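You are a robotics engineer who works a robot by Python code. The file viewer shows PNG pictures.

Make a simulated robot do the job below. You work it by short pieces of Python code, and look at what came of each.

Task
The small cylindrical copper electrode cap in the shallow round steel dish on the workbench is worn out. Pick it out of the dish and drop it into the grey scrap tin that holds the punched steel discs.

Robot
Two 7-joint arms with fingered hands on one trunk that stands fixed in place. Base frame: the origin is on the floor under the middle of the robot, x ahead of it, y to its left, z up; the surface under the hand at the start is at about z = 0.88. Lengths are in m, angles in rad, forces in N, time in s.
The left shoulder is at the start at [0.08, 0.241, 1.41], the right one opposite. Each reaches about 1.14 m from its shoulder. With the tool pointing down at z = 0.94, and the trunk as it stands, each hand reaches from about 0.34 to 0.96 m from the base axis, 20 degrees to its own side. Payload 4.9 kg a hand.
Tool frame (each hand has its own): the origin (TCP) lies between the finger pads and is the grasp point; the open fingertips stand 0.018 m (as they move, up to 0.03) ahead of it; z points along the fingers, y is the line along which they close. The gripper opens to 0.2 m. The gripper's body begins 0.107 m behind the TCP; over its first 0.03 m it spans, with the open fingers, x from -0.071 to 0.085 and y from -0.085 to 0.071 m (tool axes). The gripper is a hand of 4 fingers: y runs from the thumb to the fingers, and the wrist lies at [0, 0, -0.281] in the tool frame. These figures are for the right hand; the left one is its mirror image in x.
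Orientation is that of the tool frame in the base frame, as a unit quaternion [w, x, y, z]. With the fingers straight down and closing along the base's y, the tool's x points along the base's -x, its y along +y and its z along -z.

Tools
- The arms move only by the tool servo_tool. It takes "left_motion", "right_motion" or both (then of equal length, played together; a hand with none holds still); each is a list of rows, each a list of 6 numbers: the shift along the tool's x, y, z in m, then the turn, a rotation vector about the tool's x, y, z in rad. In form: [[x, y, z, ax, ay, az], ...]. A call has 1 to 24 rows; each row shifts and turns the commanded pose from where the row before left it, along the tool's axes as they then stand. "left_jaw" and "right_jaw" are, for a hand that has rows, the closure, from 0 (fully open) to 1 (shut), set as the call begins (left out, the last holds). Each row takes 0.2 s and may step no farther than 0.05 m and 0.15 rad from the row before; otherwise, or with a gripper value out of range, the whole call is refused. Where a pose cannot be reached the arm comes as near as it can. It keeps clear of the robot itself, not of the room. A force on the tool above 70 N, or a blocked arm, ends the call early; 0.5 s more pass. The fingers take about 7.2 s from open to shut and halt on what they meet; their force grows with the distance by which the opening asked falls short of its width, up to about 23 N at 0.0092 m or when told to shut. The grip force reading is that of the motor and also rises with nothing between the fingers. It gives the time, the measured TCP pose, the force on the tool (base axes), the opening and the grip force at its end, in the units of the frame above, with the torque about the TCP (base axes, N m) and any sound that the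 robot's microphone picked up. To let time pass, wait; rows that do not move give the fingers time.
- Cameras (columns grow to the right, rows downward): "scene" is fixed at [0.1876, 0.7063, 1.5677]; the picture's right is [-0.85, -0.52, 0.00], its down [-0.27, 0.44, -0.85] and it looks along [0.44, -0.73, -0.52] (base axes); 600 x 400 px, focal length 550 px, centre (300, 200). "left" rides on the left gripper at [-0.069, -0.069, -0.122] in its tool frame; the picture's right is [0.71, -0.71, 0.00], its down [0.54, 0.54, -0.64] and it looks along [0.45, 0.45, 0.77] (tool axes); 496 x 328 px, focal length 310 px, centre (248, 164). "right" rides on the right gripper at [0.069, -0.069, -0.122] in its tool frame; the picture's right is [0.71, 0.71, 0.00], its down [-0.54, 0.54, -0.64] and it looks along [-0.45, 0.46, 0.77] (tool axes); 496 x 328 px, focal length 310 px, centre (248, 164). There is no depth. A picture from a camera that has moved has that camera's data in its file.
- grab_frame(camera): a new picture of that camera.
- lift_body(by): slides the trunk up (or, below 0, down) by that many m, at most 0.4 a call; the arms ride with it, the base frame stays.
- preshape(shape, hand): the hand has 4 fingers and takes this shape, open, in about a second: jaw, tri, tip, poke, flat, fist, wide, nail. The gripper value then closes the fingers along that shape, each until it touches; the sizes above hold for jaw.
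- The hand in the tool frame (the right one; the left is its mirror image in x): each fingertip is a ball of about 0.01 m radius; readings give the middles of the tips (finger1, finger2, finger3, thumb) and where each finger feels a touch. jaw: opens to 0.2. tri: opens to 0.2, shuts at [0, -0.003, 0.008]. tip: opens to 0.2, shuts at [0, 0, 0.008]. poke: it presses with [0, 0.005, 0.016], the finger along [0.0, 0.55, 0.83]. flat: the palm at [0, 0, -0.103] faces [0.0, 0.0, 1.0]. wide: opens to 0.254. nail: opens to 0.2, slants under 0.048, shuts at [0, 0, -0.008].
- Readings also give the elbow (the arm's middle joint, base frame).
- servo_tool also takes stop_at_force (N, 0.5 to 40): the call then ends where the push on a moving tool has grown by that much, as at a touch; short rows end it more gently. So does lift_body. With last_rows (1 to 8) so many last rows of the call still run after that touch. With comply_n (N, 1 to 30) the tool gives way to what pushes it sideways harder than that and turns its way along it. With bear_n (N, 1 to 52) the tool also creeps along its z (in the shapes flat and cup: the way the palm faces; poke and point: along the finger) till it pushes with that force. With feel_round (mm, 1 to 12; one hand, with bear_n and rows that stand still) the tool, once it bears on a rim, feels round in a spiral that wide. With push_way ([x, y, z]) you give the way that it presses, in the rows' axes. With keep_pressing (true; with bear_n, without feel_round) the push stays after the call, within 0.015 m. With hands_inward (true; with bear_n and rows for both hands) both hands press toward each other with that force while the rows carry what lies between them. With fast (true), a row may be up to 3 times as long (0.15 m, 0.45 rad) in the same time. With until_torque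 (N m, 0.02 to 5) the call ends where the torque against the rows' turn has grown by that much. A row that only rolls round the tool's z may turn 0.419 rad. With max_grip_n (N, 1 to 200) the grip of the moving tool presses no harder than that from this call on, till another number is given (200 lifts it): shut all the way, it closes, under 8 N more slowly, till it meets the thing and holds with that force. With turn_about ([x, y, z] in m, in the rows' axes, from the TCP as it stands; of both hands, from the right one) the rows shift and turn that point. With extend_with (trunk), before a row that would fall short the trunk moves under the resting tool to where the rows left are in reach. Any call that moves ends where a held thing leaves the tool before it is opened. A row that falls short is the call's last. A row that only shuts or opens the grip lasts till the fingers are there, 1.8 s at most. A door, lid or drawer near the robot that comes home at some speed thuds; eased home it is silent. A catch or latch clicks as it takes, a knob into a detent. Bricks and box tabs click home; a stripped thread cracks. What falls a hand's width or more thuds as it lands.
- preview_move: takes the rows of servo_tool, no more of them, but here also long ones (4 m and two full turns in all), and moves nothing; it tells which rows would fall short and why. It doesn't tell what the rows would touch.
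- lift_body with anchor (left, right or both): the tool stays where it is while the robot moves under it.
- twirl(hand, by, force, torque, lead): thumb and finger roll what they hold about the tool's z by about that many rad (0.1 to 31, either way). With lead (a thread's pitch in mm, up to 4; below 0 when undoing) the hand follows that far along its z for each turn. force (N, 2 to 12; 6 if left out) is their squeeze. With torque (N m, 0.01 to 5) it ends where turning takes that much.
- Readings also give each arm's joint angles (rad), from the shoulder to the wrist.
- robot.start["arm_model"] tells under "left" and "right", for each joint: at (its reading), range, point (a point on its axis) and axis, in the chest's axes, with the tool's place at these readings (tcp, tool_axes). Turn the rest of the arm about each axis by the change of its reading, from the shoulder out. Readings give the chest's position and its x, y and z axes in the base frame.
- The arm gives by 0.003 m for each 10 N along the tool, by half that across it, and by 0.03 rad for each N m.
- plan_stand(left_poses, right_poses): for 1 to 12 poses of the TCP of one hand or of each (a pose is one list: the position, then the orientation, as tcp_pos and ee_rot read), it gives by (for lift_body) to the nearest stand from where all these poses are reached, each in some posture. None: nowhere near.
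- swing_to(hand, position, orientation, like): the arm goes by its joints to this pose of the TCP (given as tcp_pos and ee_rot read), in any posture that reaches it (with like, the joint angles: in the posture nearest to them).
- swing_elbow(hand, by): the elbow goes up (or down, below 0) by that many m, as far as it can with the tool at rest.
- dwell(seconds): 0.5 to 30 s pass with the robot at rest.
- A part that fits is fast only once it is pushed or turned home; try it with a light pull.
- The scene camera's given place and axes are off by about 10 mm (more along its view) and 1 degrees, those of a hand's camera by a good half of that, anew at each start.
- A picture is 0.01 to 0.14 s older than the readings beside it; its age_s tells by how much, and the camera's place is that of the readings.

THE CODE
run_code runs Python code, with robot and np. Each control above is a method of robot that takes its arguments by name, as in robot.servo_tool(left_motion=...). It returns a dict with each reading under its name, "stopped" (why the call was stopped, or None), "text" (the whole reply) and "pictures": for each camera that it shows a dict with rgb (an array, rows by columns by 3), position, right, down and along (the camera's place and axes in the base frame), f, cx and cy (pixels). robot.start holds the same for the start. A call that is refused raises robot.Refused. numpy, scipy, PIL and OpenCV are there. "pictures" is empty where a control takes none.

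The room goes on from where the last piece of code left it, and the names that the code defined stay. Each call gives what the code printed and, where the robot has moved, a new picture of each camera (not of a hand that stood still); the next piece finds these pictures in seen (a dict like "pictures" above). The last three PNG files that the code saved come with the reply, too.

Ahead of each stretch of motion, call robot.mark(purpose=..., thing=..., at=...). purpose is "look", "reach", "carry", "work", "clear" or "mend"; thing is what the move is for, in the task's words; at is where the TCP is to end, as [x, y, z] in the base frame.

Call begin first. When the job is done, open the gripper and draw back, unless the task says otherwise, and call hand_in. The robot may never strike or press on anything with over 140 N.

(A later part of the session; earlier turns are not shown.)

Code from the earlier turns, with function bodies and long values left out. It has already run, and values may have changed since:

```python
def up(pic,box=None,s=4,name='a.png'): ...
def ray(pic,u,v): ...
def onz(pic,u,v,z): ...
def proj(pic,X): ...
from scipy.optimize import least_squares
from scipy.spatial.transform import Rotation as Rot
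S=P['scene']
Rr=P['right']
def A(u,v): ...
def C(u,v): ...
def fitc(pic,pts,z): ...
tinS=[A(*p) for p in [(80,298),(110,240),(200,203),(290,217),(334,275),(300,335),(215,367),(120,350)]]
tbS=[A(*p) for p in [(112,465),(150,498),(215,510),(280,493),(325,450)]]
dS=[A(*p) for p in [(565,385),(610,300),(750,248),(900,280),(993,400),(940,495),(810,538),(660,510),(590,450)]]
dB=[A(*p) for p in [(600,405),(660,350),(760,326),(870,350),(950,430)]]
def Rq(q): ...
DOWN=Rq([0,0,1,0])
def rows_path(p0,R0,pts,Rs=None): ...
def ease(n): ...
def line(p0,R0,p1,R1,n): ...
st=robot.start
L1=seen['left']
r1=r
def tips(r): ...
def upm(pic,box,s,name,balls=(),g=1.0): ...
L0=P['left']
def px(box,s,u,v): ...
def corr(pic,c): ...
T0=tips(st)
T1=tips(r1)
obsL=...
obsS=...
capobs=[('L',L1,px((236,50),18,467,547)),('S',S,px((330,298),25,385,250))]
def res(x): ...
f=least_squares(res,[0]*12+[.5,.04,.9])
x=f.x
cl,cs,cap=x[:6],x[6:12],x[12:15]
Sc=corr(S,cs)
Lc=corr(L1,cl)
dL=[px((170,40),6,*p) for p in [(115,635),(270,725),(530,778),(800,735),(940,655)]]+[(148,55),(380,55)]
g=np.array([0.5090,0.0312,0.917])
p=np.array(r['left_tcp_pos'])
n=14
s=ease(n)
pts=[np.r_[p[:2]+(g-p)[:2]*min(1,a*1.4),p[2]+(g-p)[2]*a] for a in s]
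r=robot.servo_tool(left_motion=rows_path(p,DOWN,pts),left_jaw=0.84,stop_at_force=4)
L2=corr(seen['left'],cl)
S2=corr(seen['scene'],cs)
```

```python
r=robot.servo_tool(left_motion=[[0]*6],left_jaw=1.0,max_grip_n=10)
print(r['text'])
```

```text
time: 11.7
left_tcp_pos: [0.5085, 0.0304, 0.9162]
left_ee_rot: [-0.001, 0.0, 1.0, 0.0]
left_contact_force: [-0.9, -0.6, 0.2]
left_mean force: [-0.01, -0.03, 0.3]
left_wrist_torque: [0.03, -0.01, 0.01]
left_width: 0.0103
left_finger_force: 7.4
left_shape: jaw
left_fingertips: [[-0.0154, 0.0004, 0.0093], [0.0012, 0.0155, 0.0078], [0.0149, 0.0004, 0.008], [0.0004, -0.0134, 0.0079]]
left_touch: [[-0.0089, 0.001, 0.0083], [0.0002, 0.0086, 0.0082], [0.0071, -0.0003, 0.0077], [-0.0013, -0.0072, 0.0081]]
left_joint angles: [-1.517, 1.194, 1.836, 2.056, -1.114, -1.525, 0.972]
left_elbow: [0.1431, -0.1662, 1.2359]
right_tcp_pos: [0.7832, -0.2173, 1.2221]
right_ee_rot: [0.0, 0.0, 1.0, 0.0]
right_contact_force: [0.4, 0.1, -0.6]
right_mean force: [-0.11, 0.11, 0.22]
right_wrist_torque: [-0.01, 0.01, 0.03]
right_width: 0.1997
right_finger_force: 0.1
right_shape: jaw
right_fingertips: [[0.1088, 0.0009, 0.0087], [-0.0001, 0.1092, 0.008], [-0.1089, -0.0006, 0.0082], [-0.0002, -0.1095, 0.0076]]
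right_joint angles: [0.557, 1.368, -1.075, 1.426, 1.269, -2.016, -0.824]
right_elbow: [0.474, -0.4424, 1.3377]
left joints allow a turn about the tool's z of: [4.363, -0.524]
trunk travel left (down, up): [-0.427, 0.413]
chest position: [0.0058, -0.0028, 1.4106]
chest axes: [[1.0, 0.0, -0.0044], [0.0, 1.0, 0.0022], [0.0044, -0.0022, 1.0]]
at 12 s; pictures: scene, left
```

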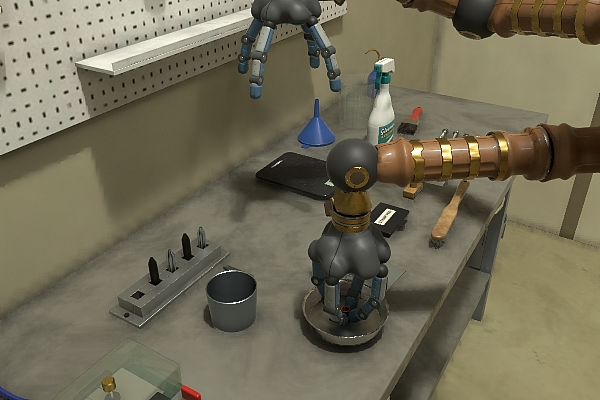

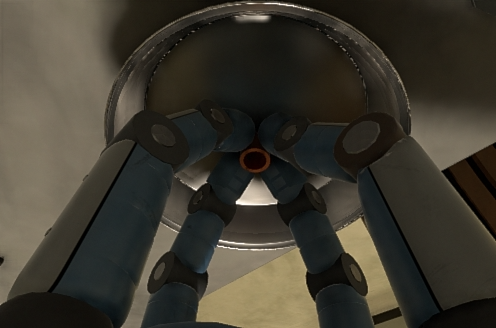

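```python
t1=np.array([0.686,0.121,1.0])
robot.mark(purpose="carry",thing="copper electrode cap",at=[0.686,0.121,0.963])
p=np.array(r['left_tcp_pos'])
B=[p,p+[0,0,0.13],t1+[-0.04,-0.02,0.05],t1]
tt=np.linspace(0,1,400)[:,None]
cv=(1-tt)**3*B[0]+3*(1-tt)**2*tt*B[1]+3*(1-tt)*tt**2*B[2]+tt**3*B[3]
al=np.r_[0,np.cumsum(np.linalg.norm(np.diff(cv,axis=0),axis=1))];al/=al[-1]
pts=[np.array([np.interp(a,al,cv[:,k]) for k in range(3)]) for a in ease(16)]
r=robot.servo_tool(left_motion=rows_path(p,DOWN,pts))
print(r['text'])
```

```text
time: 13.6
left_tcp_pos: [0.5673, 0.061, 1.0192]
left_ee_rot: [-0.003, 0.0, 1.0, 0.001]
left_contact_force: [0.4, -0.1, 0.5]
left_wrist_torque: [-0.01, 0.0, 0.0]
left_width: 0.0012
left_finger_force: 0.1
left_shape: jaw
left_fingertips: [[-0.0124, -0.0001, 0.0089], [0.0002, 0.0131, 0.0089], [0.0125, 0.0004, 0.0088], [0.0001, -0.0125, 0.0095]]
left_joint angles: [-1.342, 1.288, 1.627, 2.033, -1.292, -1.648, 0.885]
left_elbow: [0.2192, -0.1684, 1.2837]
right_tcp_pos: [0.7841, -0.2173, 1.2208]
right_ee_rot: [0.0, 0.0, 1.0, 0.0]
right_contact_force: [0.9, -0.5, 0.5]
right_wrist_torque: [0.0, 0.01, 0.01]
right_width: 0.1997
right_finger_force: 0.2
right_shape: jaw
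right_fingertips: [[0.1088, 0.0009, 0.0087], [-0.0001, 0.1092, 0.008], [-0.1089, -0.0006, 0.0082], [-0.0002, -0.1095, 0.0076]]
right_joint angles: [0.557, 1.368, -1.075, 1.428, 1.269, -2.016, -0.822]
right_elbow: [0.4741, -0.4454, 1.3395]
left joints allow a turn about the tool's z of: [4.014, -2.094]
trunk travel left (down, up): [-0.428, 0.412]
chest position: [0.0079, -0.0027, 1.4095]
chest axes: [[1.0, 0.0, -0.0054], [0.0, 1.0, 0.0019], [0.0054, -0.0019, 1.0]]
stopped in row 8 (left hand): the held thing left the tool; the commanded pose is now the measured one
at 14 s; pictures: scene, left
```

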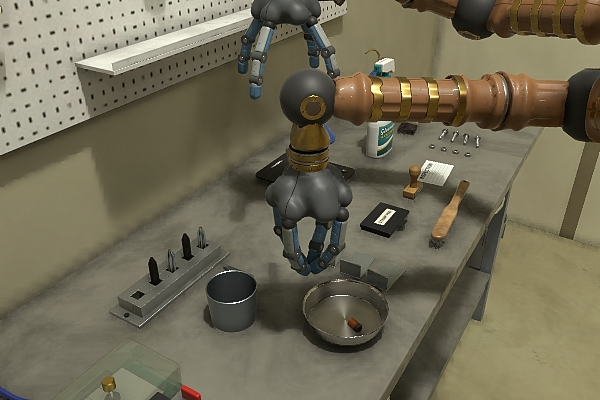

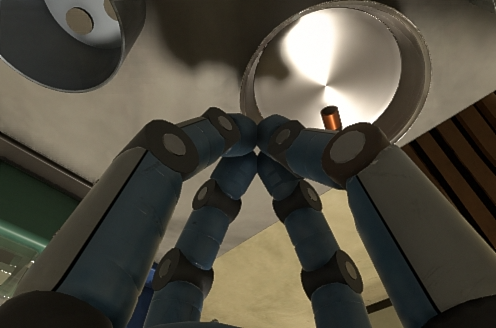

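```python
r3=r
L3a=corr(seen['left'],cl)
L3=corr(robot.grab_frame(camera='left')['pictures']['left'],cl);S3=corr(robot.grab_frame(camera='scene')['pictures']['scene'],cs)
upm(L3a,(300,90,360,150),14,'c.png',[],.7)
upm(L3,(300,90,360,150),14,'a.png',[],.7)
upm(S3,(325,295,395,350),14,'b.png',[],.7)
```

```text
at 14 s; pictures: c.png, a.png, b.png
```

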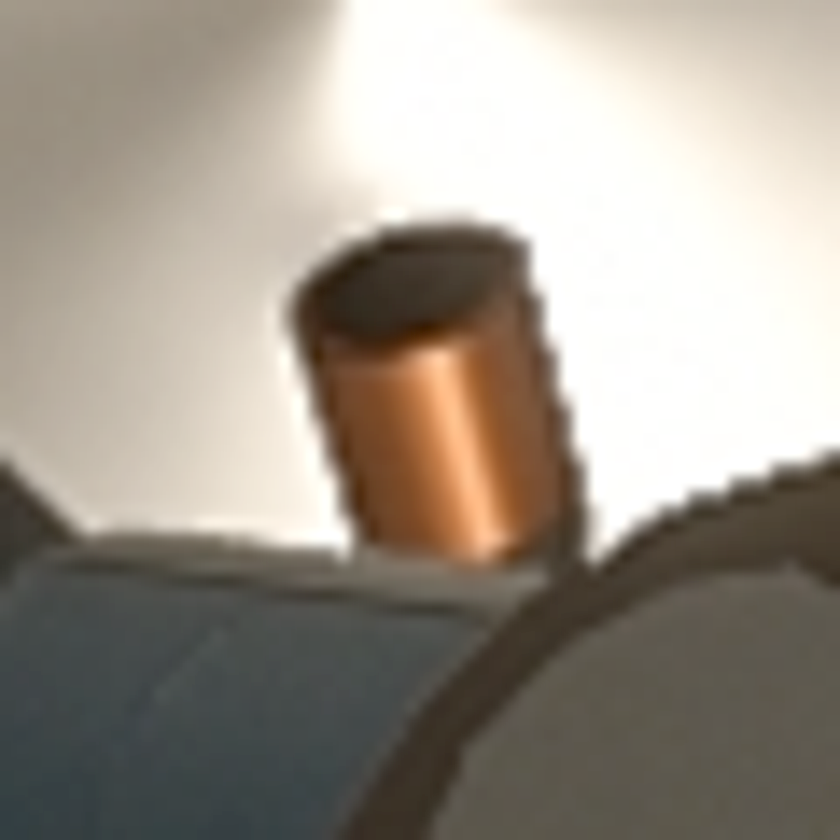

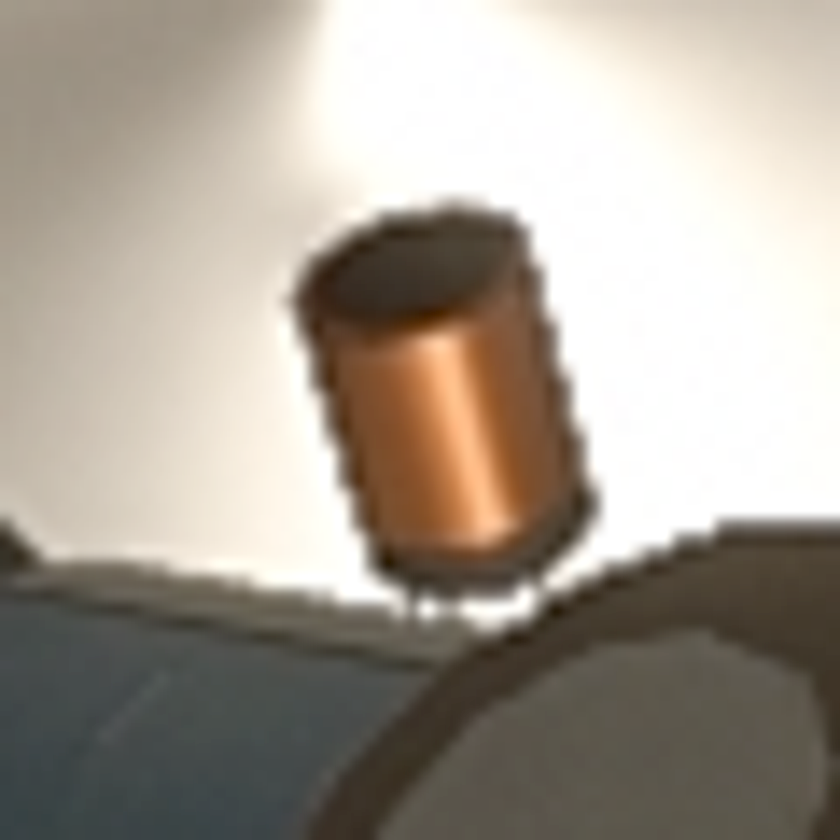

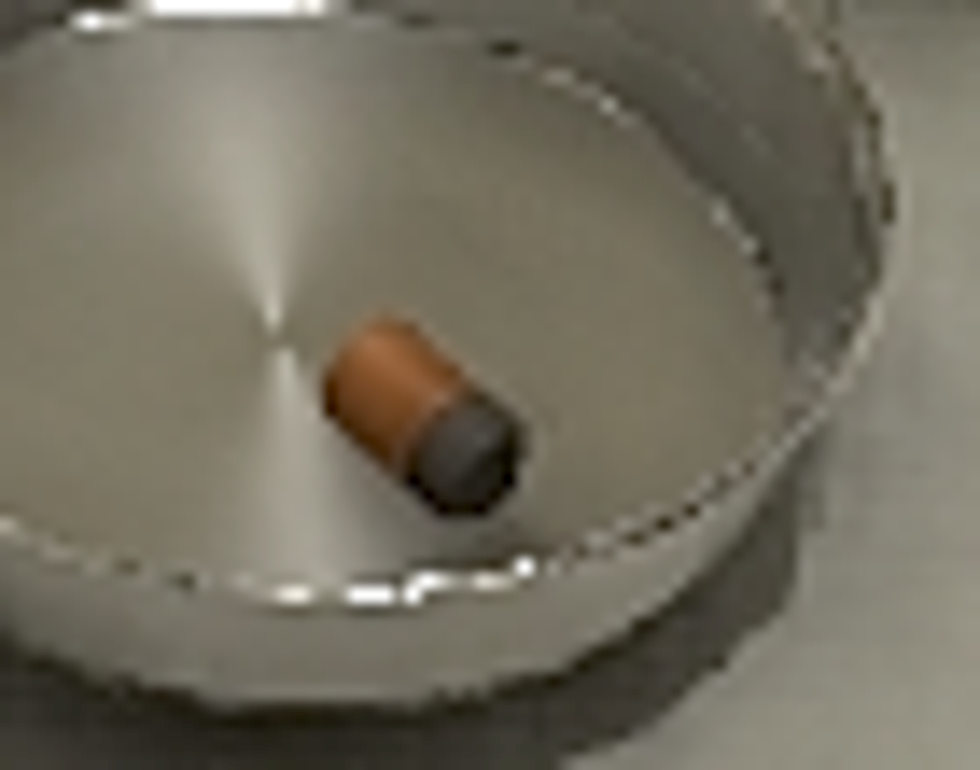

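```python
def tri(*obs):
    A_=np.zeros((3,3));b=np.zeros(3)
    for pic,uv in obs:
        p,d=ray(pic,*uv);M=np.eye(3)-np.outer(d,d);A_+=M;b+=M@p
    X=np.linalg.solve(A_,b);return X,[np.round(proj(pic,X)-uv,1) for pic,uv in obs]
e1=tri((L3,px((300,90),14,412,268)),(S3,px((325,295),14,378,372)));print(e1)
e2=tri((L3,px((300,90),14,482,540)),(S3,px((325,295),14,468,460)));print(e2)
for z in (.9,.904): 
    a,b=onz(L3,*px((300,90),14,412,268),z),onz(L3,*px((300,90),14,482,540),z);print(a,b,np.degrees(np.arctan2(*(b-a)[[1,0]])),np.linalg.norm(b-a))
    a,b=onz(S3,*px((325,295),14,378,372),z),onz(S3,*px((325,295),14,468,460),z);print(a,b,np.degrees(np.arctan2(*(b-a)[[1,0]])),np.linalg.norm(b-a))
gf=robot.grab_frame(camera='left');print(gf['text'])
L4=corr(gf['pictures']['left'],cl)
print(L3['position'],L4['position'])
upm(L4,(230,0,440,170),5,'a.png',[(e1[0],.008),(e2[0],.008)],1.3)
upm(L4,(0,0,170,110),6,'b.png',[],.7)
```

```text
(array([0.49199197, 0.04166474, 0.90389655]), [array([1.5, 0.3]), array([-0.7,  0.3])])
(array([0.47437553, 0.0505025 , 0.90588321]), [array([0.3, 0.1]), array([-0.2,  0. ])])
[0.49080046 0.04319022 0.9       ] [0.47054826 0.05204216 0.9       ] 156.39055242395872 0.022102234878536665
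[0.4929184  0.03665695 0.9       ] [0.47663979 0.04459834 0.9       ] 153.99495062078077 0.018112394741146495
[0.49322004 0.04237693 0.904     ] [0.47329839 0.0510844  0.904     ] 156.39055242395872 0.021741488943929722
[0.49119134 0.04056622 0.904     ] [0.47500989 0.04846021 0.904     ] 153.99495062078103 0.01800428360388512
taken
[ 0.63904341 -0.00663849  1.14507259] [ 0.63904341 -0.00663849  1.14507259]
at 14 s; pictures: a.png, b.png
```

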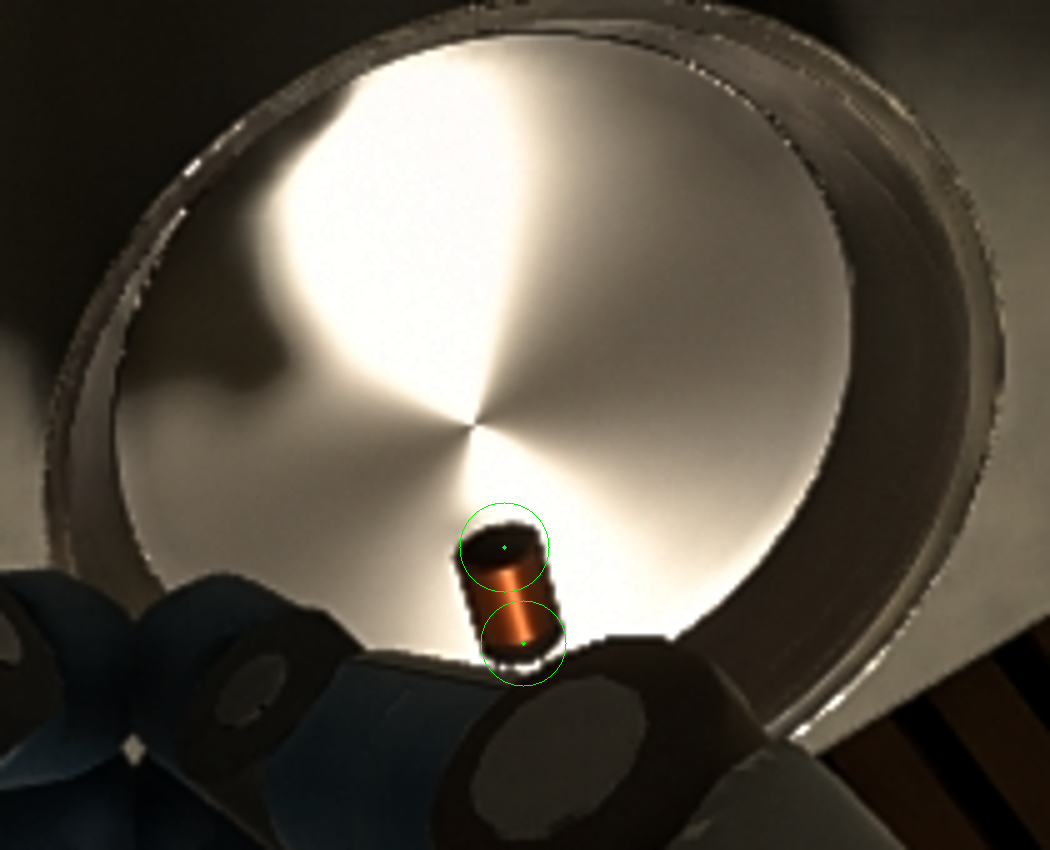

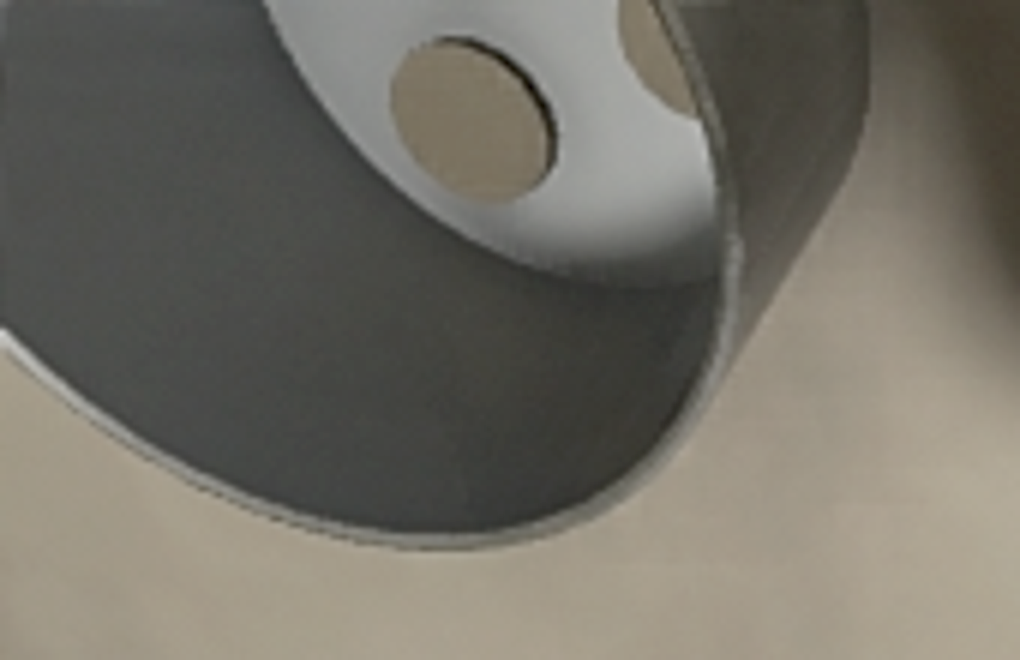

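```python
print('floor',tri((L4,px((230,0),5,473,426)),(S3,px((325,295),14,277,337))))
tinL=[px((0,0),6,*p) for p in [(5,340),(130,440),(280,512),(440,541),(600,500),(700,400),(733,260),(710,120),(660,5)]]
for z in (.95,.955,.96,.965): print(z,fitc(Sc,tinS,z),fitc(L4,tinL,z))
RG=Rot.from_euler('z',-25,degrees=True)*DOWN
h=np.array([0.483,0.046,0.955])
robot.mark(purpose="mend",thing="copper electrode cap",at=[0.483,0.046,0.905])
r=robot.preshape(shape='nail',hand='left')
print(r['left_fingertips'],r['left_width'],r['left_tcp_pos'])
r=robot.servo_tool(left_motion=line(r['left_tcp_pos'],Rq(r['left_ee_rot']),h,RG,24),left_jaw=0.86)
print(r['text'])
```

```text
floor (array([0.5092159 , 0.03303077, 0.89466333]), [array([0.7, 0.1]), array([-0.3,  0.1])])
0.95 (array([0.6888, 0.1174, 0.044 ]), np.float64(0.0005)) (array([0.6871, 0.1182, 0.0432]), np.float64(0.0003))
0.955 (array([0.6849, 0.1221, 0.0437]), np.float64(0.0005)) (array([0.6859, 0.115 , 0.0421]), np.float64(0.0002))
0.96 (array([0.681 , 0.1267, 0.0433]), np.float64(0.0005)) (array([0.6847, 0.1118, 0.041 ]), np.float64(0.0002))
0.965 (array([0.6771, 0.1313, 0.043 ]), np.float64(0.0005)) (array([0.6834, 0.1086, 0.0399]), np.float64(0.0002))
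[[-0.1419, 0.0002, -0.0098], [-0.0003, 0.1046, 0.0097], [0.1402, 0.0, -0.0083], [-0.0005, -0.1058, 0.0107]] 0.1891 [0.566, 0.0614, 1.0196]
time: 20.1
left_tcp_pos: [0.4821, 0.0452, 0.955]
left_ee_rot: [0.0, 0.216, 0.976, 0.0]
left_contact_force: [0.8, -0.1, 0.1]
left_wrist_torque: [-0.01, 0.04, 0.02]
left_width: 0.0288
left_finger_force: 0.0
left_shape: nail
left_fingertips: [[-0.1458, 0.0008, -0.013], [0.0001, 0.0242, -0.0088], [0.1461, 0.0003, -0.013], [-0.0003, -0.0242, -0.0077]]
left_joint angles: [-1.567, 1.168, 1.777, 2.175, -1.121, -1.635, 0.501]
left_elbow: [0.1235, -0.1656, 1.2297]
right_tcp_pos: [0.7837, -0.2183, 1.222]
right_ee_rot: [0.0, 0.0, 1.0, 0.0]
right_contact_force: [0.0, -0.4, 0.1]
right_wrist_torque: [-0.02, -0.02, 0.0]
right_width: 0.1997
right_finger_force: 0.1
right_shape: jaw
right_fingertips: [[0.1088, 0.0009, 0.0087], [-0.0001, 0.1092, 0.008], [-0.1089, -0.0006, 0.0082], [-0.0002, -0.1095, 0.0076]]
right_joint angles: [0.557, 1.368, -1.075, 1.424, 1.269, -2.016, -0.824]
right_elbow: [0.4766, -0.4412, 1.3359]
left joints allow a turn about the tool's z of: [3.665, -0.698]
trunk travel left (down, up): [-0.428, 0.412]
chest position: [0.0068, -0.0029, 1.4099]
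chest axes: [[1.0, 0.0, -0.0042], [0.0, 1.0, 0.0022], [0.0042, -0.0022, 1.0]]
at 20 s; pictures: scene, left
```

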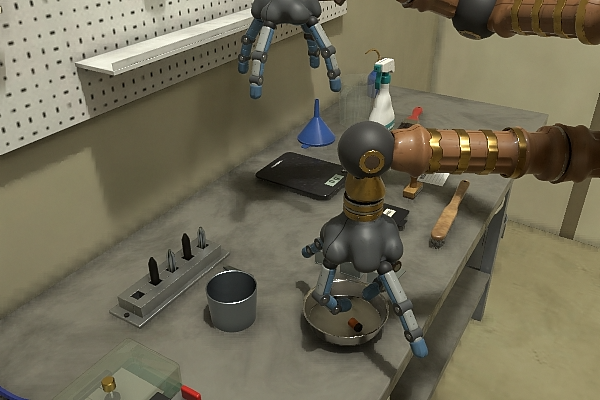

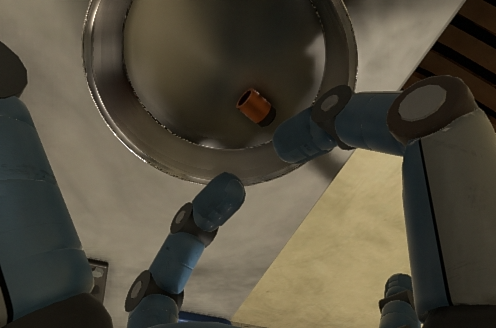

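```python
r5=r
L5=corr(seen['left'],cl);S5=corr(seen['scene'],cs)
for nm,pp in [('b1',[(625,165),(724,188),(783,80),(688,60)]),('b2',[(750,218),(850,243),(927,140),(830,110)]),('b3',[(885,262),(982,305),(1080,203),(983,167)])]:
    print(nm,[onz(Sc,*A(*p),.881)[:2].round(3) for p in pp])
print([onz(Sc,*A(625,100),z).round(3) for z in (.9,.905,.91,.915)])
print(tips(r))
upm(L5,(180,60,370,240),5,'a.png',[(t,.01) for t in tips(r)]+[(e1[0],.008),(e2[0],.008)],.7)
upm(S5,(290,230,440,370),7,'b.png',[(t,.01) for t in tips(r)],.7)
upm(L5,(226,78,286,138),15,'c.png',[],.6)
```

```text
b1 [array([ 0.643, -0.095]), array([ 0.601, -0.103]), array([ 0.615, -0.182]), array([ 0.657, -0.174])]
b2 [array([ 0.583, -0.091]), array([ 0.542, -0.098]), array([ 0.544, -0.176]), array([ 0.588, -0.173])]
b3 [array([ 0.525, -0.095]), array([ 0.482, -0.091]), array([ 0.474, -0.17 ]), array([ 0.517, -0.171])]
[array([ 0.652, -0.111,  0.9  ]), array([ 0.649, -0.105,  0.905]), array([ 0.646, -0.099,  0.91 ]), array([ 0.642, -0.093,  0.915])]
[[ 0.61462222 -0.0155959   0.968     ]
 [ 0.49222068  0.06718231  0.9638    ]
 [ 0.34976995  0.10711977  0.968     ]
 [ 0.47216065  0.0231333   0.9627    ]]
at 20 s; pictures: a.png, b.png, c.png
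```

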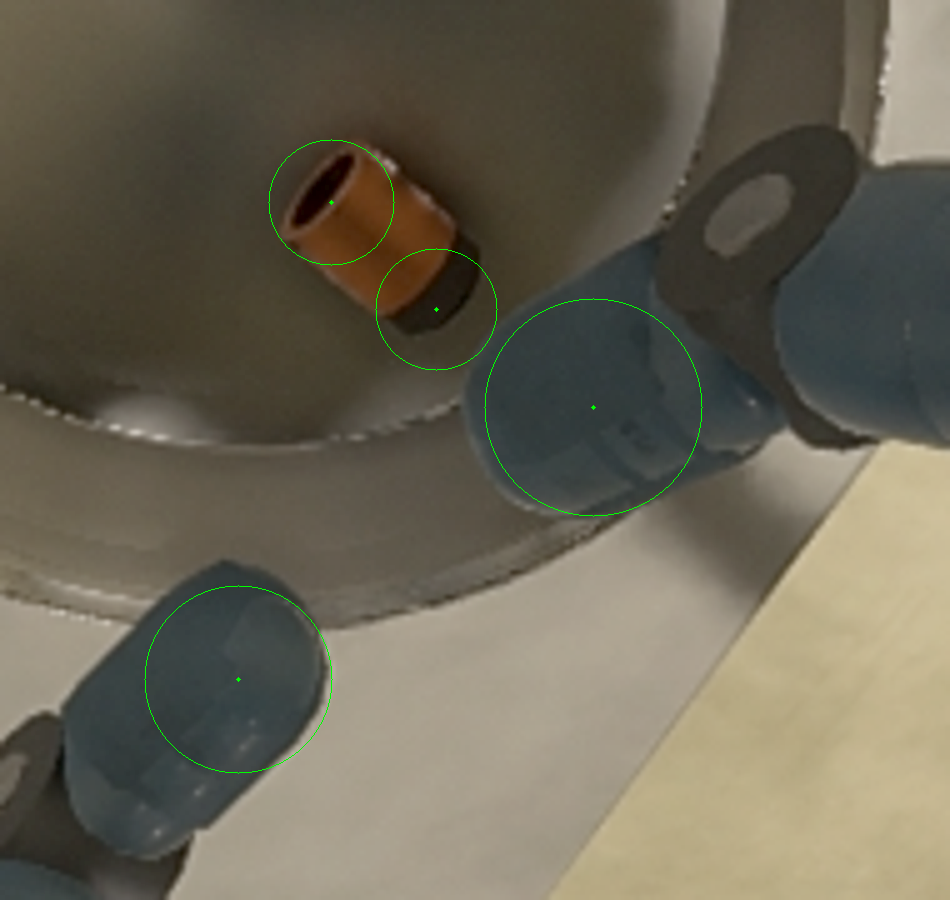

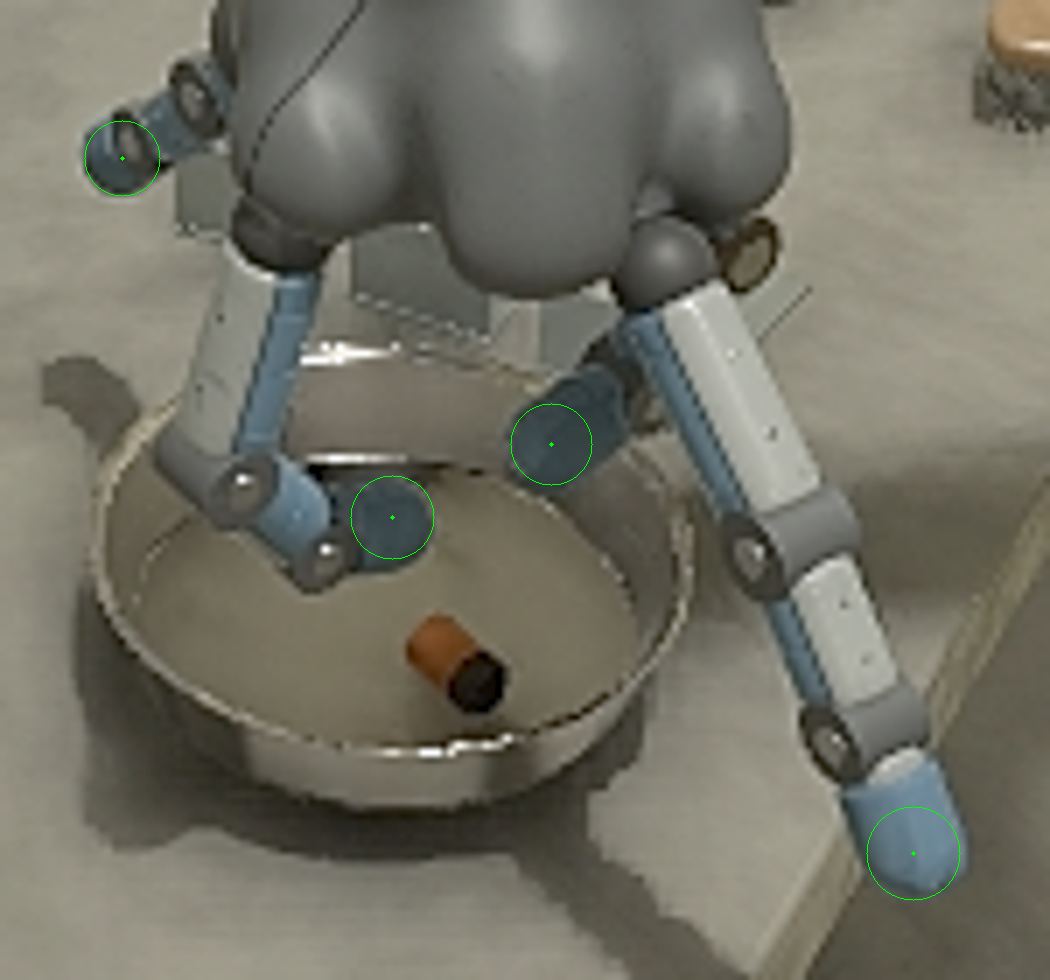

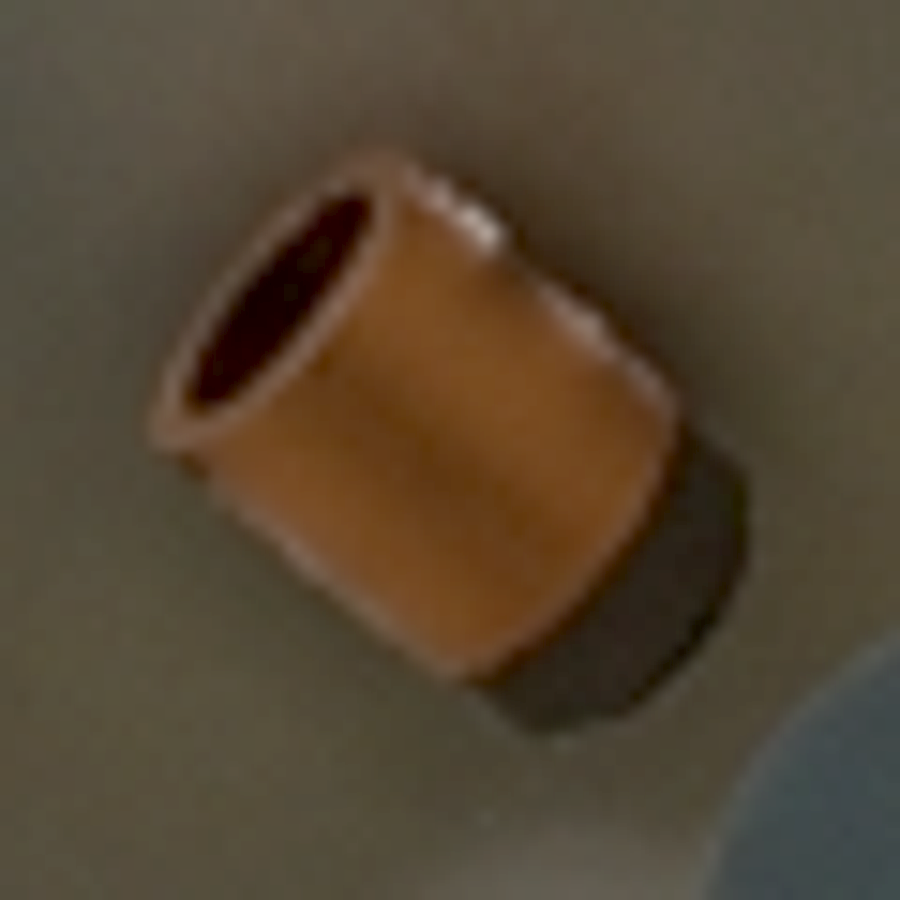

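```python
I=np.zeros(6)
def uncorr(q,c):
    M2=np.array([q['right'],q['down'],q['along']]).T
    M=M2@Rot.from_rotvec(c[3:6]).as_matrix().T
    p=dict(q);p['position']=q['position']-M@c[:3];p['right'],p['down'],p['along']=M.T;return p
l2,l4,l5=[uncorr(q,cl) for q in (L2,L4,L5)]
T2=np.array([0.5087,0.0307,0.916])+DOWN.apply([[-.026,0,.008],[0,.026,.008],[.026,0,.008],[0,-.026,.008]]);T5=tips(r5)
oL=obsL+[(l2,T2[i],px((190,90),7,*uv)) for i,uv in enumerate([(218,212),(243,598),(694,602),(733,212)])]+[(l5,T5[3],px((180,60),5,578,408)),(l5,T5[1],px((180,60),5,230,665))]
oS=obsS+[(S,T5[i],px((290,230),7,*uv)) for i,uv in enumerate([(121,155),(392,518),(917,848),(550,445)])]+[(S,T2[2],px((295,260),10,643,588)),(S,T2[3],px((295,260),10,575,445))]
ptsobs=[capobs+[('L',l2,px((190,90),7,466,468))],
 [('L',l4,px((230,0),5,473,426)),('S',S,px((325,295),14,277,337))],
 [('L',l4,px((300,90),14,412,268)),('S',S,px((325,295),14,378,372)),('L',l5,px((226,78),15,280,300))],
 [('L',l4,px((300,90),14,482,540)),('S',S,px((325,295),14,468,460)),('L',l5,px((226,78),15,632,597))]]
def res2(x):
    a,b=x[:6],x[6:12];o=[]
    for pic,X,uv in oL: o+=list((proj(corr(pic,a),X)-uv)/1.5)
    for pic,X,uv in oS: o+=list((proj(corr(pic,b),X)-uv)/0.7)
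    for j,ob in enumerate(ptsobs):
        for k,pic,uv in ob: o+=list((proj(corr(pic,a if k=='L' else b),x[12+3*j:15+3*j])-uv)/(1.0 if k=='L' else .5))
    return o+list(a[:3]/.005)+list(a[3:]/.01)+list(b[:3]/[.01,.01,.02])+list(b[3:]/.017)
f=least_squares(res2,np.r_[cl,cs,cap,cap,cap,cap]);print(f.x[:12].round(4));X=f.x[12:].reshape(-1,3);print(X.round(4),np.abs(f.fun).max())
cl2,cs2=f.x[:6],f.x[6:12]
L5c=corr(l5,cl2);Sc2=corr(S,cs2)
a,b=onz(L5c,*px((226,78),15,280,300),.903),onz(L5c,*px((226,78),15,632,597),.903);print(a,b,(a+b)/2,np.degrees(np.arctan2(*(b-a)[[1,0]])))
R5=Rq(r5['left_ee_rot'])
for uv in [(331,101),(422,101),(180,216),(141,283)]:
    p_,d=ray(L5c,*uv);p_=R5.inv().apply(p_-r5['left_tcp_pos']);d=R5.inv().apply(d);print((p_+d*(-.012-p_[0])/d[0]).round(4))
print(fitc(Sc2,dS,.92),fitc(Sc2,dB,.895))
for z in (.945,.95,.955): print(z,fitc(Sc2,tinS,z),fitc(corr(l4,cl2),tinL,z))
```

```text
[-0.0033  0.0006 -0.0053  0.0142 -0.0108 -0.007  -0.0064 -0.0115  0.0168
  0.0097  0.0051 -0.0015]
[[0.5102 0.0301 0.9178]
 [0.5098 0.0313 0.8932]
 [0.4929 0.0399 0.9024]
 [0.4745 0.0481 0.9036]] 2.1334477551590587
[0.49331065 0.03959357 0.903     ] [0.47397804 0.04769329 0.903     ] [0.48364435 0.04364343 0.903     ] 157.26792838851796
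[-0.012  -0.0497 -0.0179]
[-0.012  -0.0727 -0.0487]
[-0.012   0.0461 -0.0174]
[-0.012   0.0686 -0.0465]
(array([0.5102, 0.0295, 0.074 ]), np.float64(0.0011)) (array([0.5087, 0.0336, 0.0638]), np.float64(0.0005))
0.945 (array([0.6932, 0.1123, 0.0444]), np.float64(0.0005)) (array([0.69  , 0.1208, 0.0447]), np.float64(0.0003))
0.95 (array([0.6893, 0.1169, 0.0441]), np.float64(0.0005)) (array([0.6888, 0.1176, 0.0436]), np.float64(0.0003))
0.955 (array([0.6853, 0.1216, 0.0437]), np.float64(0.0005)) (array([0.6875, 0.1144, 0.0425]), np.float64(0.0003))
at 20 s; pictures: none, as the robot has not moved
```

```python
g=np.array([0.4850,0.0437,0.896])
robot.mark(purpose="mend",thing="copper electrode cap",at=g.tolist())
p=np.array(r['left_tcp_pos'])
zs=list(np.linspace(p[2],0.905,11)[1:])+list(np.linspace(0.905,0.896,7)[1:])
pts=[np.r_[p[:2]+(g-p)[:2]*min(1,(i+1)/6),z] for i,z in enumerate(zs)]
r=robot.servo_tool(left_motion=rows_path(p,RG,pts),left_jaw=0.885,stop_at_force=2.5)
def show(r): print('\n'.join(l for l in r['text'].split('\n') if not l.startswith(('right','chest','trunk'))))
show(r)
```

```text
time: 23.4
left_tcp_pos: [0.4856, 0.0445, 0.9019]
left_ee_rot: [0.0, 0.216, 0.976, 0.001]
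left_contact_force: [-0.4, -1.6, 0.1]
left_wrist_torque: [0.05, 0.01, -0.06]
left_width: 0.0227
left_finger_force: 0.1
left_shape: nail
left_fingertips: [[-0.1458, 0.0008, -0.013], [0.0004, 0.021, -0.0089], [0.1461, 0.0003, -0.013], [-0.0001, -0.0205, -0.0085]]
left_touch: [-, [0.0049, 0.0613, -0.0184], -, -]
left_joint angles: [-1.573, 1.121, 1.855, 2.107, -1.04, -1.573, 0.536]
left_elbow: [0.1174, -0.1572, 1.2055]
left joints allow a turn about the tool's z of: [3.84, -0.873]
stopped in row 14 (left hand): the force on the tool changed by as much as was asked; the commanded pose now lies on the row's line, as far along as the tool got
at 23 s; pictures: scene, left
```

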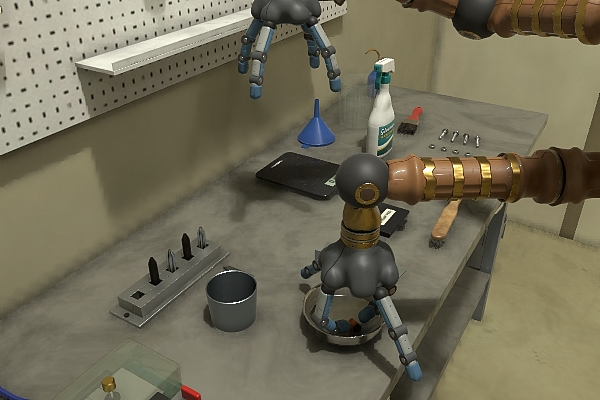

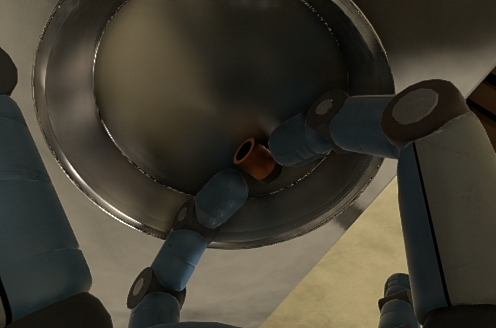

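```python
r6=r
L6=corr(seen['left'],cl2);S6=corr(seen['scene'],cs2)
upm(L6,(180,95,330,235),7,'a.png',[(t,.01) for t in tips(r)]+[(X[2],.008),(X[3],.008)],.55)
upm(S6,(295,270,395,355),10,'b.png',[(t,.01) for t in tips(r)],.6)
print(RG.inv().apply(X-np.array(r['left_tcp_pos'])))
```

```text
[[-0.02841397 -0.00268637 -0.01593957]
 [-0.02754236 -0.00168838  0.00868531]
 [-0.00852642 -0.00104839 -0.00052777]
 [ 0.01158603 -0.00143767 -0.00173274]]
at 23 s; pictures: a.png, b.png
```

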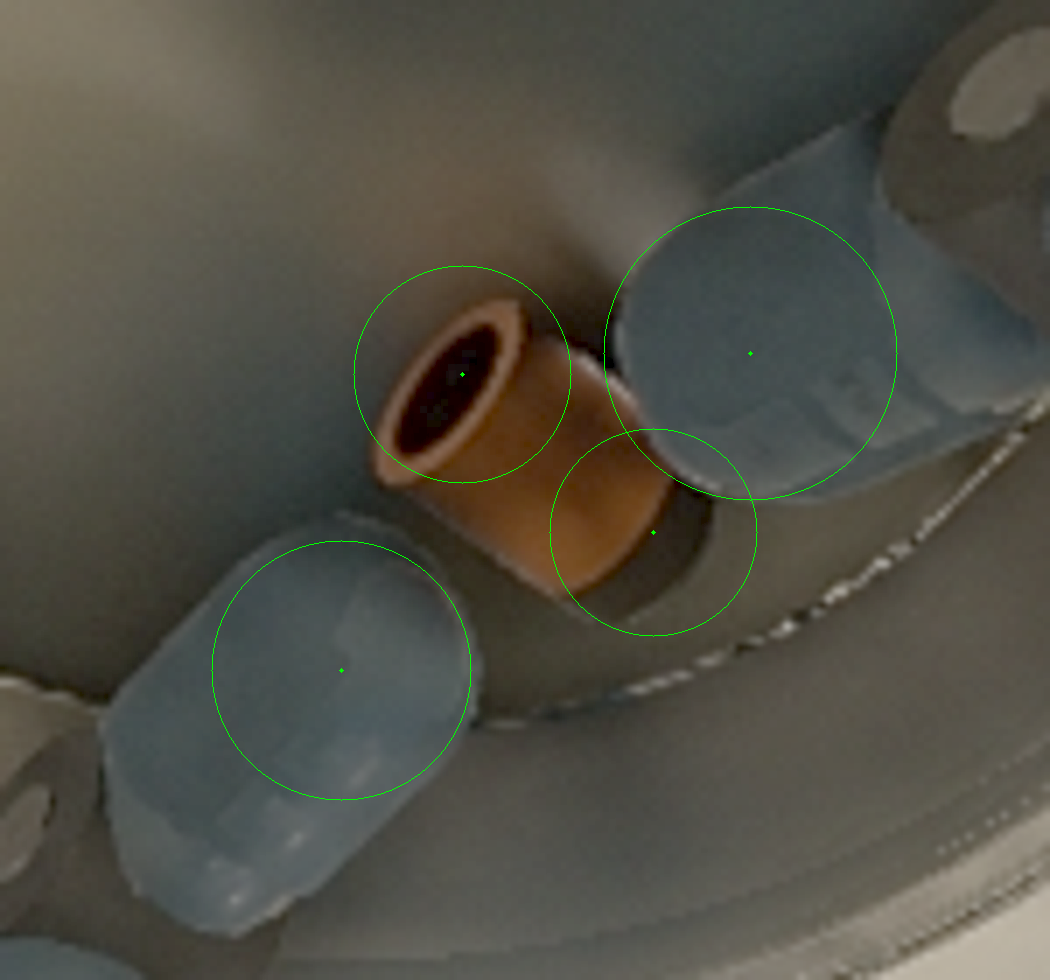

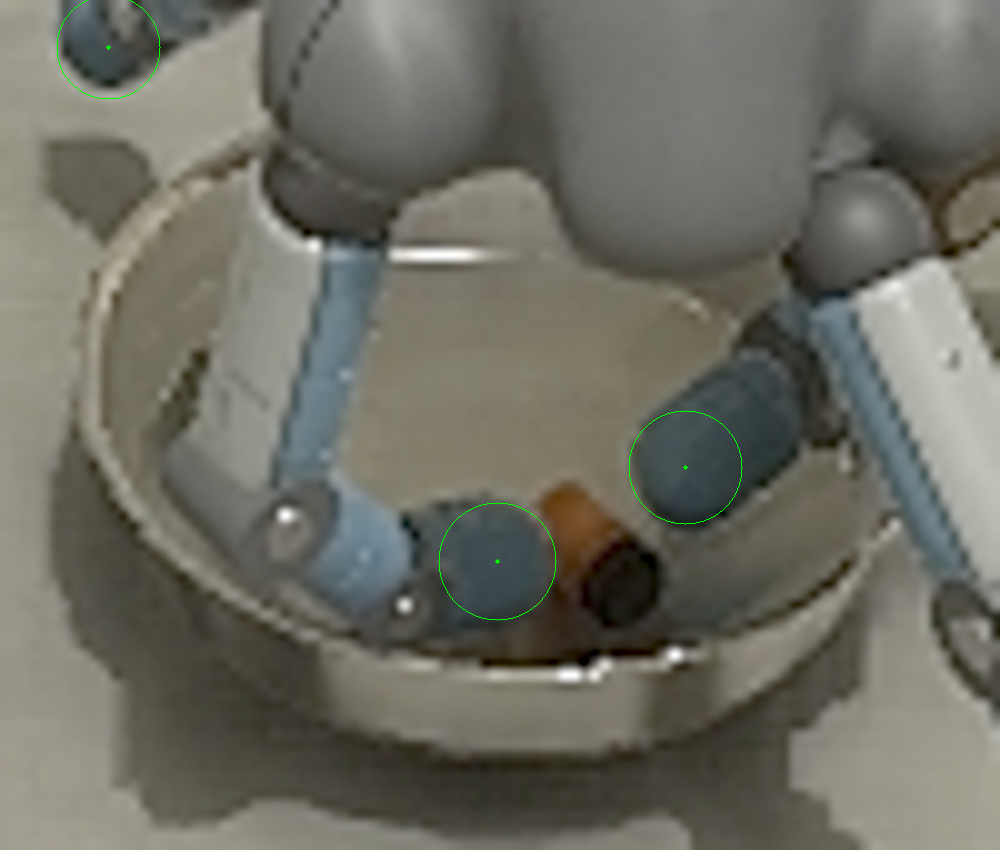

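```python
rows=[[0,-0.0009,0,0,0,0],[0,-0.0008,0.0005,0,0,0]]+[[0,0,0.001,0,0,0]]*7
r=robot.servo_tool(left_motion=rows,left_jaw=0.902,stop_at_force=3)
show(r)
```

```text
time: 25.8
left_tcp_pos: [0.4857, 0.0425, 0.8983]
left_ee_rot: [0.0, 0.216, 0.976, 0.002]
left_contact_force: [0.3, -1.9, 1.3]
left_wrist_torque: [0.08, 0.02, -0.08]
left_width: 0.0194
left_finger_force: 0.1
left_shape: nail
left_fingertips: [[-0.1458, 0.0008, -0.013], [0.0003, 0.018, -0.0078], [0.1461, 0.0003, -0.013], [0.0003, -0.0189, -0.0083]]
left_touch: [-, [0.0044, 0.065, -0.0238], -, [0.0029, -0.065, -0.0241]]
left_joint angles: [-1.576, 1.115, 1.862, 2.1, -1.033, -1.564, 0.543]
left_elbow: [0.1174, -0.1545, 1.2004]
left joints allow a turn about the tool's z of: [3.84, -0.873]
stopped in row 9 (left hand): the force on the tool changed by as much as was asked; the commanded pose now lies on the row's line, as far along as the tool got
at 26 s; pictures: scene, left
```

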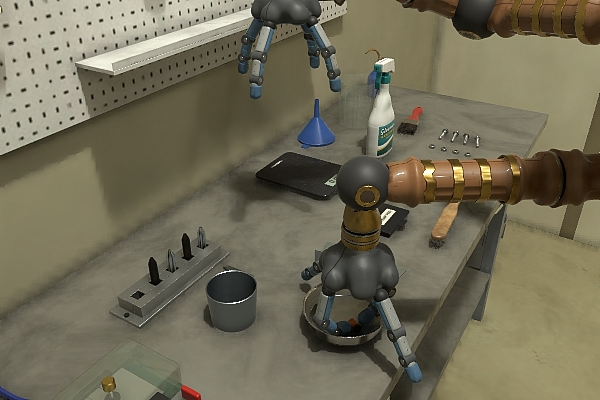

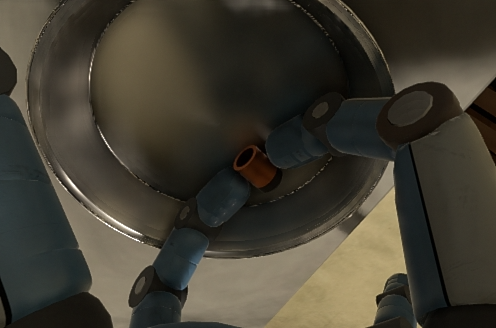

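```python
r=robot.servo_tool(left_motion=[[0]*6]*4,left_jaw=1.0,max_grip_n=5,bear_n=3)
show(r)
L7=corr(robot.grab_frame(camera='left')['pictures']['left'],cl2)
upm(L7,(180,95,330,235),6,'a.png',[],.55)
```

```text
time: 27.8
left_tcp_pos: [0.4858, 0.0442, 0.8967]
left_ee_rot: [0.001, 0.215, 0.977, 0.0]
left_contact_force: [0.4, 1.9, 3.7]
left_mean force: [0.23, 0.73, 2.82]
left_wrist_torque: [0.03, 0.01, 0.0]
left_width: 0.0129
left_finger_force: 5.1
left_shape: nail
left_fingertips: [[-0.1224, -0.0001, 0.003], [0.0005, 0.0155, -0.0082], [0.1258, -0.0008, 0.0018], [0.0001, -0.0146, -0.009]]
left_touch: [-, [0.0, 0.0078, -0.0078], -, [0.0002, -0.0065, -0.0083]]
left_joint angles: [-1.576, 1.115, 1.868, 2.096, -1.028, -1.562, 0.545]
left_elbow: [0.1199, -0.1537, 1.1994]
left joints allow a turn about the tool's z of: [3.84, -0.873]
at 28 s; pictures: scene, left, a.png
```

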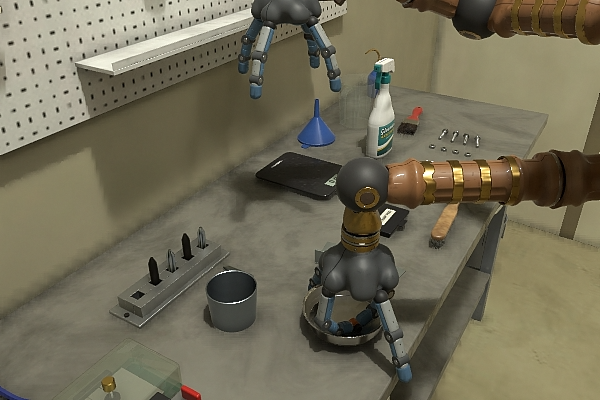

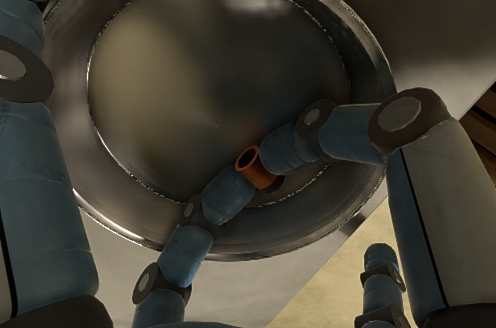

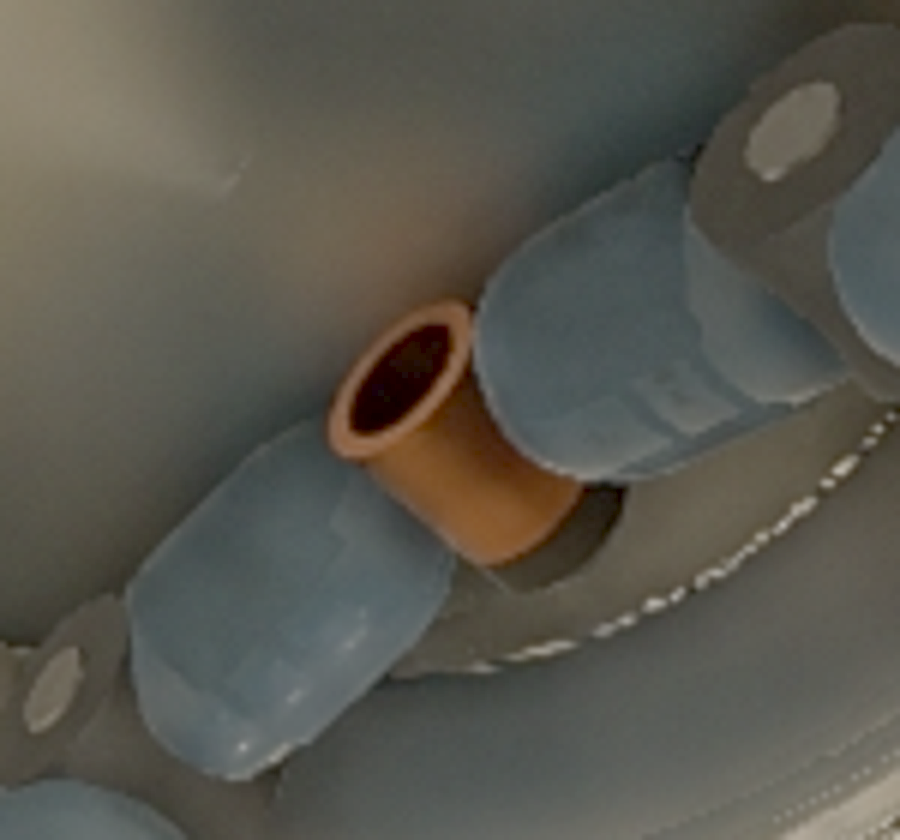

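```python
robot.mark(purpose="carry",thing="copper electrode cap",at=[0.689,0.117,0.96])
r=robot.servo_tool(left_motion=[[0,0,-0.004,0,0,0]]+[[0,0,-0.008,0,0,0]]*5)
show(r)
L8=corr(robot.grab_frame(camera='left')['pictures']['left'],cl2)
upm(L8,(180,95,330,235),6,'a.png',[],.55)
for a,b in [((201,227),C(228,475)),((185.5,233),C(298,555)),((170,249),C(352,588))]: print(tri((Sc2,np.array(a)),(Rr,np.array(b))))
```

```text
time: 29.5
left_tcp_pos: [0.4845, 0.0427, 0.9395]
left_ee_rot: [0.0, 0.215, 0.977, 0.0]
left_contact_force: [0.4, 0.7, -0.1]
left_wrist_torque: [-0.03, 0.0, 0.02]
left_width: 0.0126
left_finger_force: 4.8
left_shape: nail
left_fingertips: [[-0.1224, -0.0001, 0.003], [0.0005, 0.0155, -0.0082], [0.1249, -0.0001, 0.0025], [0.0001, -0.0146, -0.009]]
left_touch: [-, [-0.0002, 0.0077, -0.0072], -, [0.0001, -0.0072, -0.0074]]
left_joint angles: [-1.569, 1.15, 1.796, 2.15, -1.094, -1.62, 0.52]
left_elbow: [0.1228, -0.1616, 1.217]
left joints allow a turn about the tool's z of: [3.665, -0.698]
(array([0.85232609, 0.00997095, 0.95933032]), [array([-2.6, -1.6]), array([ 1.5, -3.5])])
(array([0.85277057, 0.05444393, 0.97103676]), [array([-2.8, -1.9]), array([ 1.6, -3.7])])
(array([0.852974  , 0.09840192, 0.95943272]), [array([-2.5, -1.7]), array([ 1.3, -3. ])])
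at 30 s; pictures: scene, left, a.png
```

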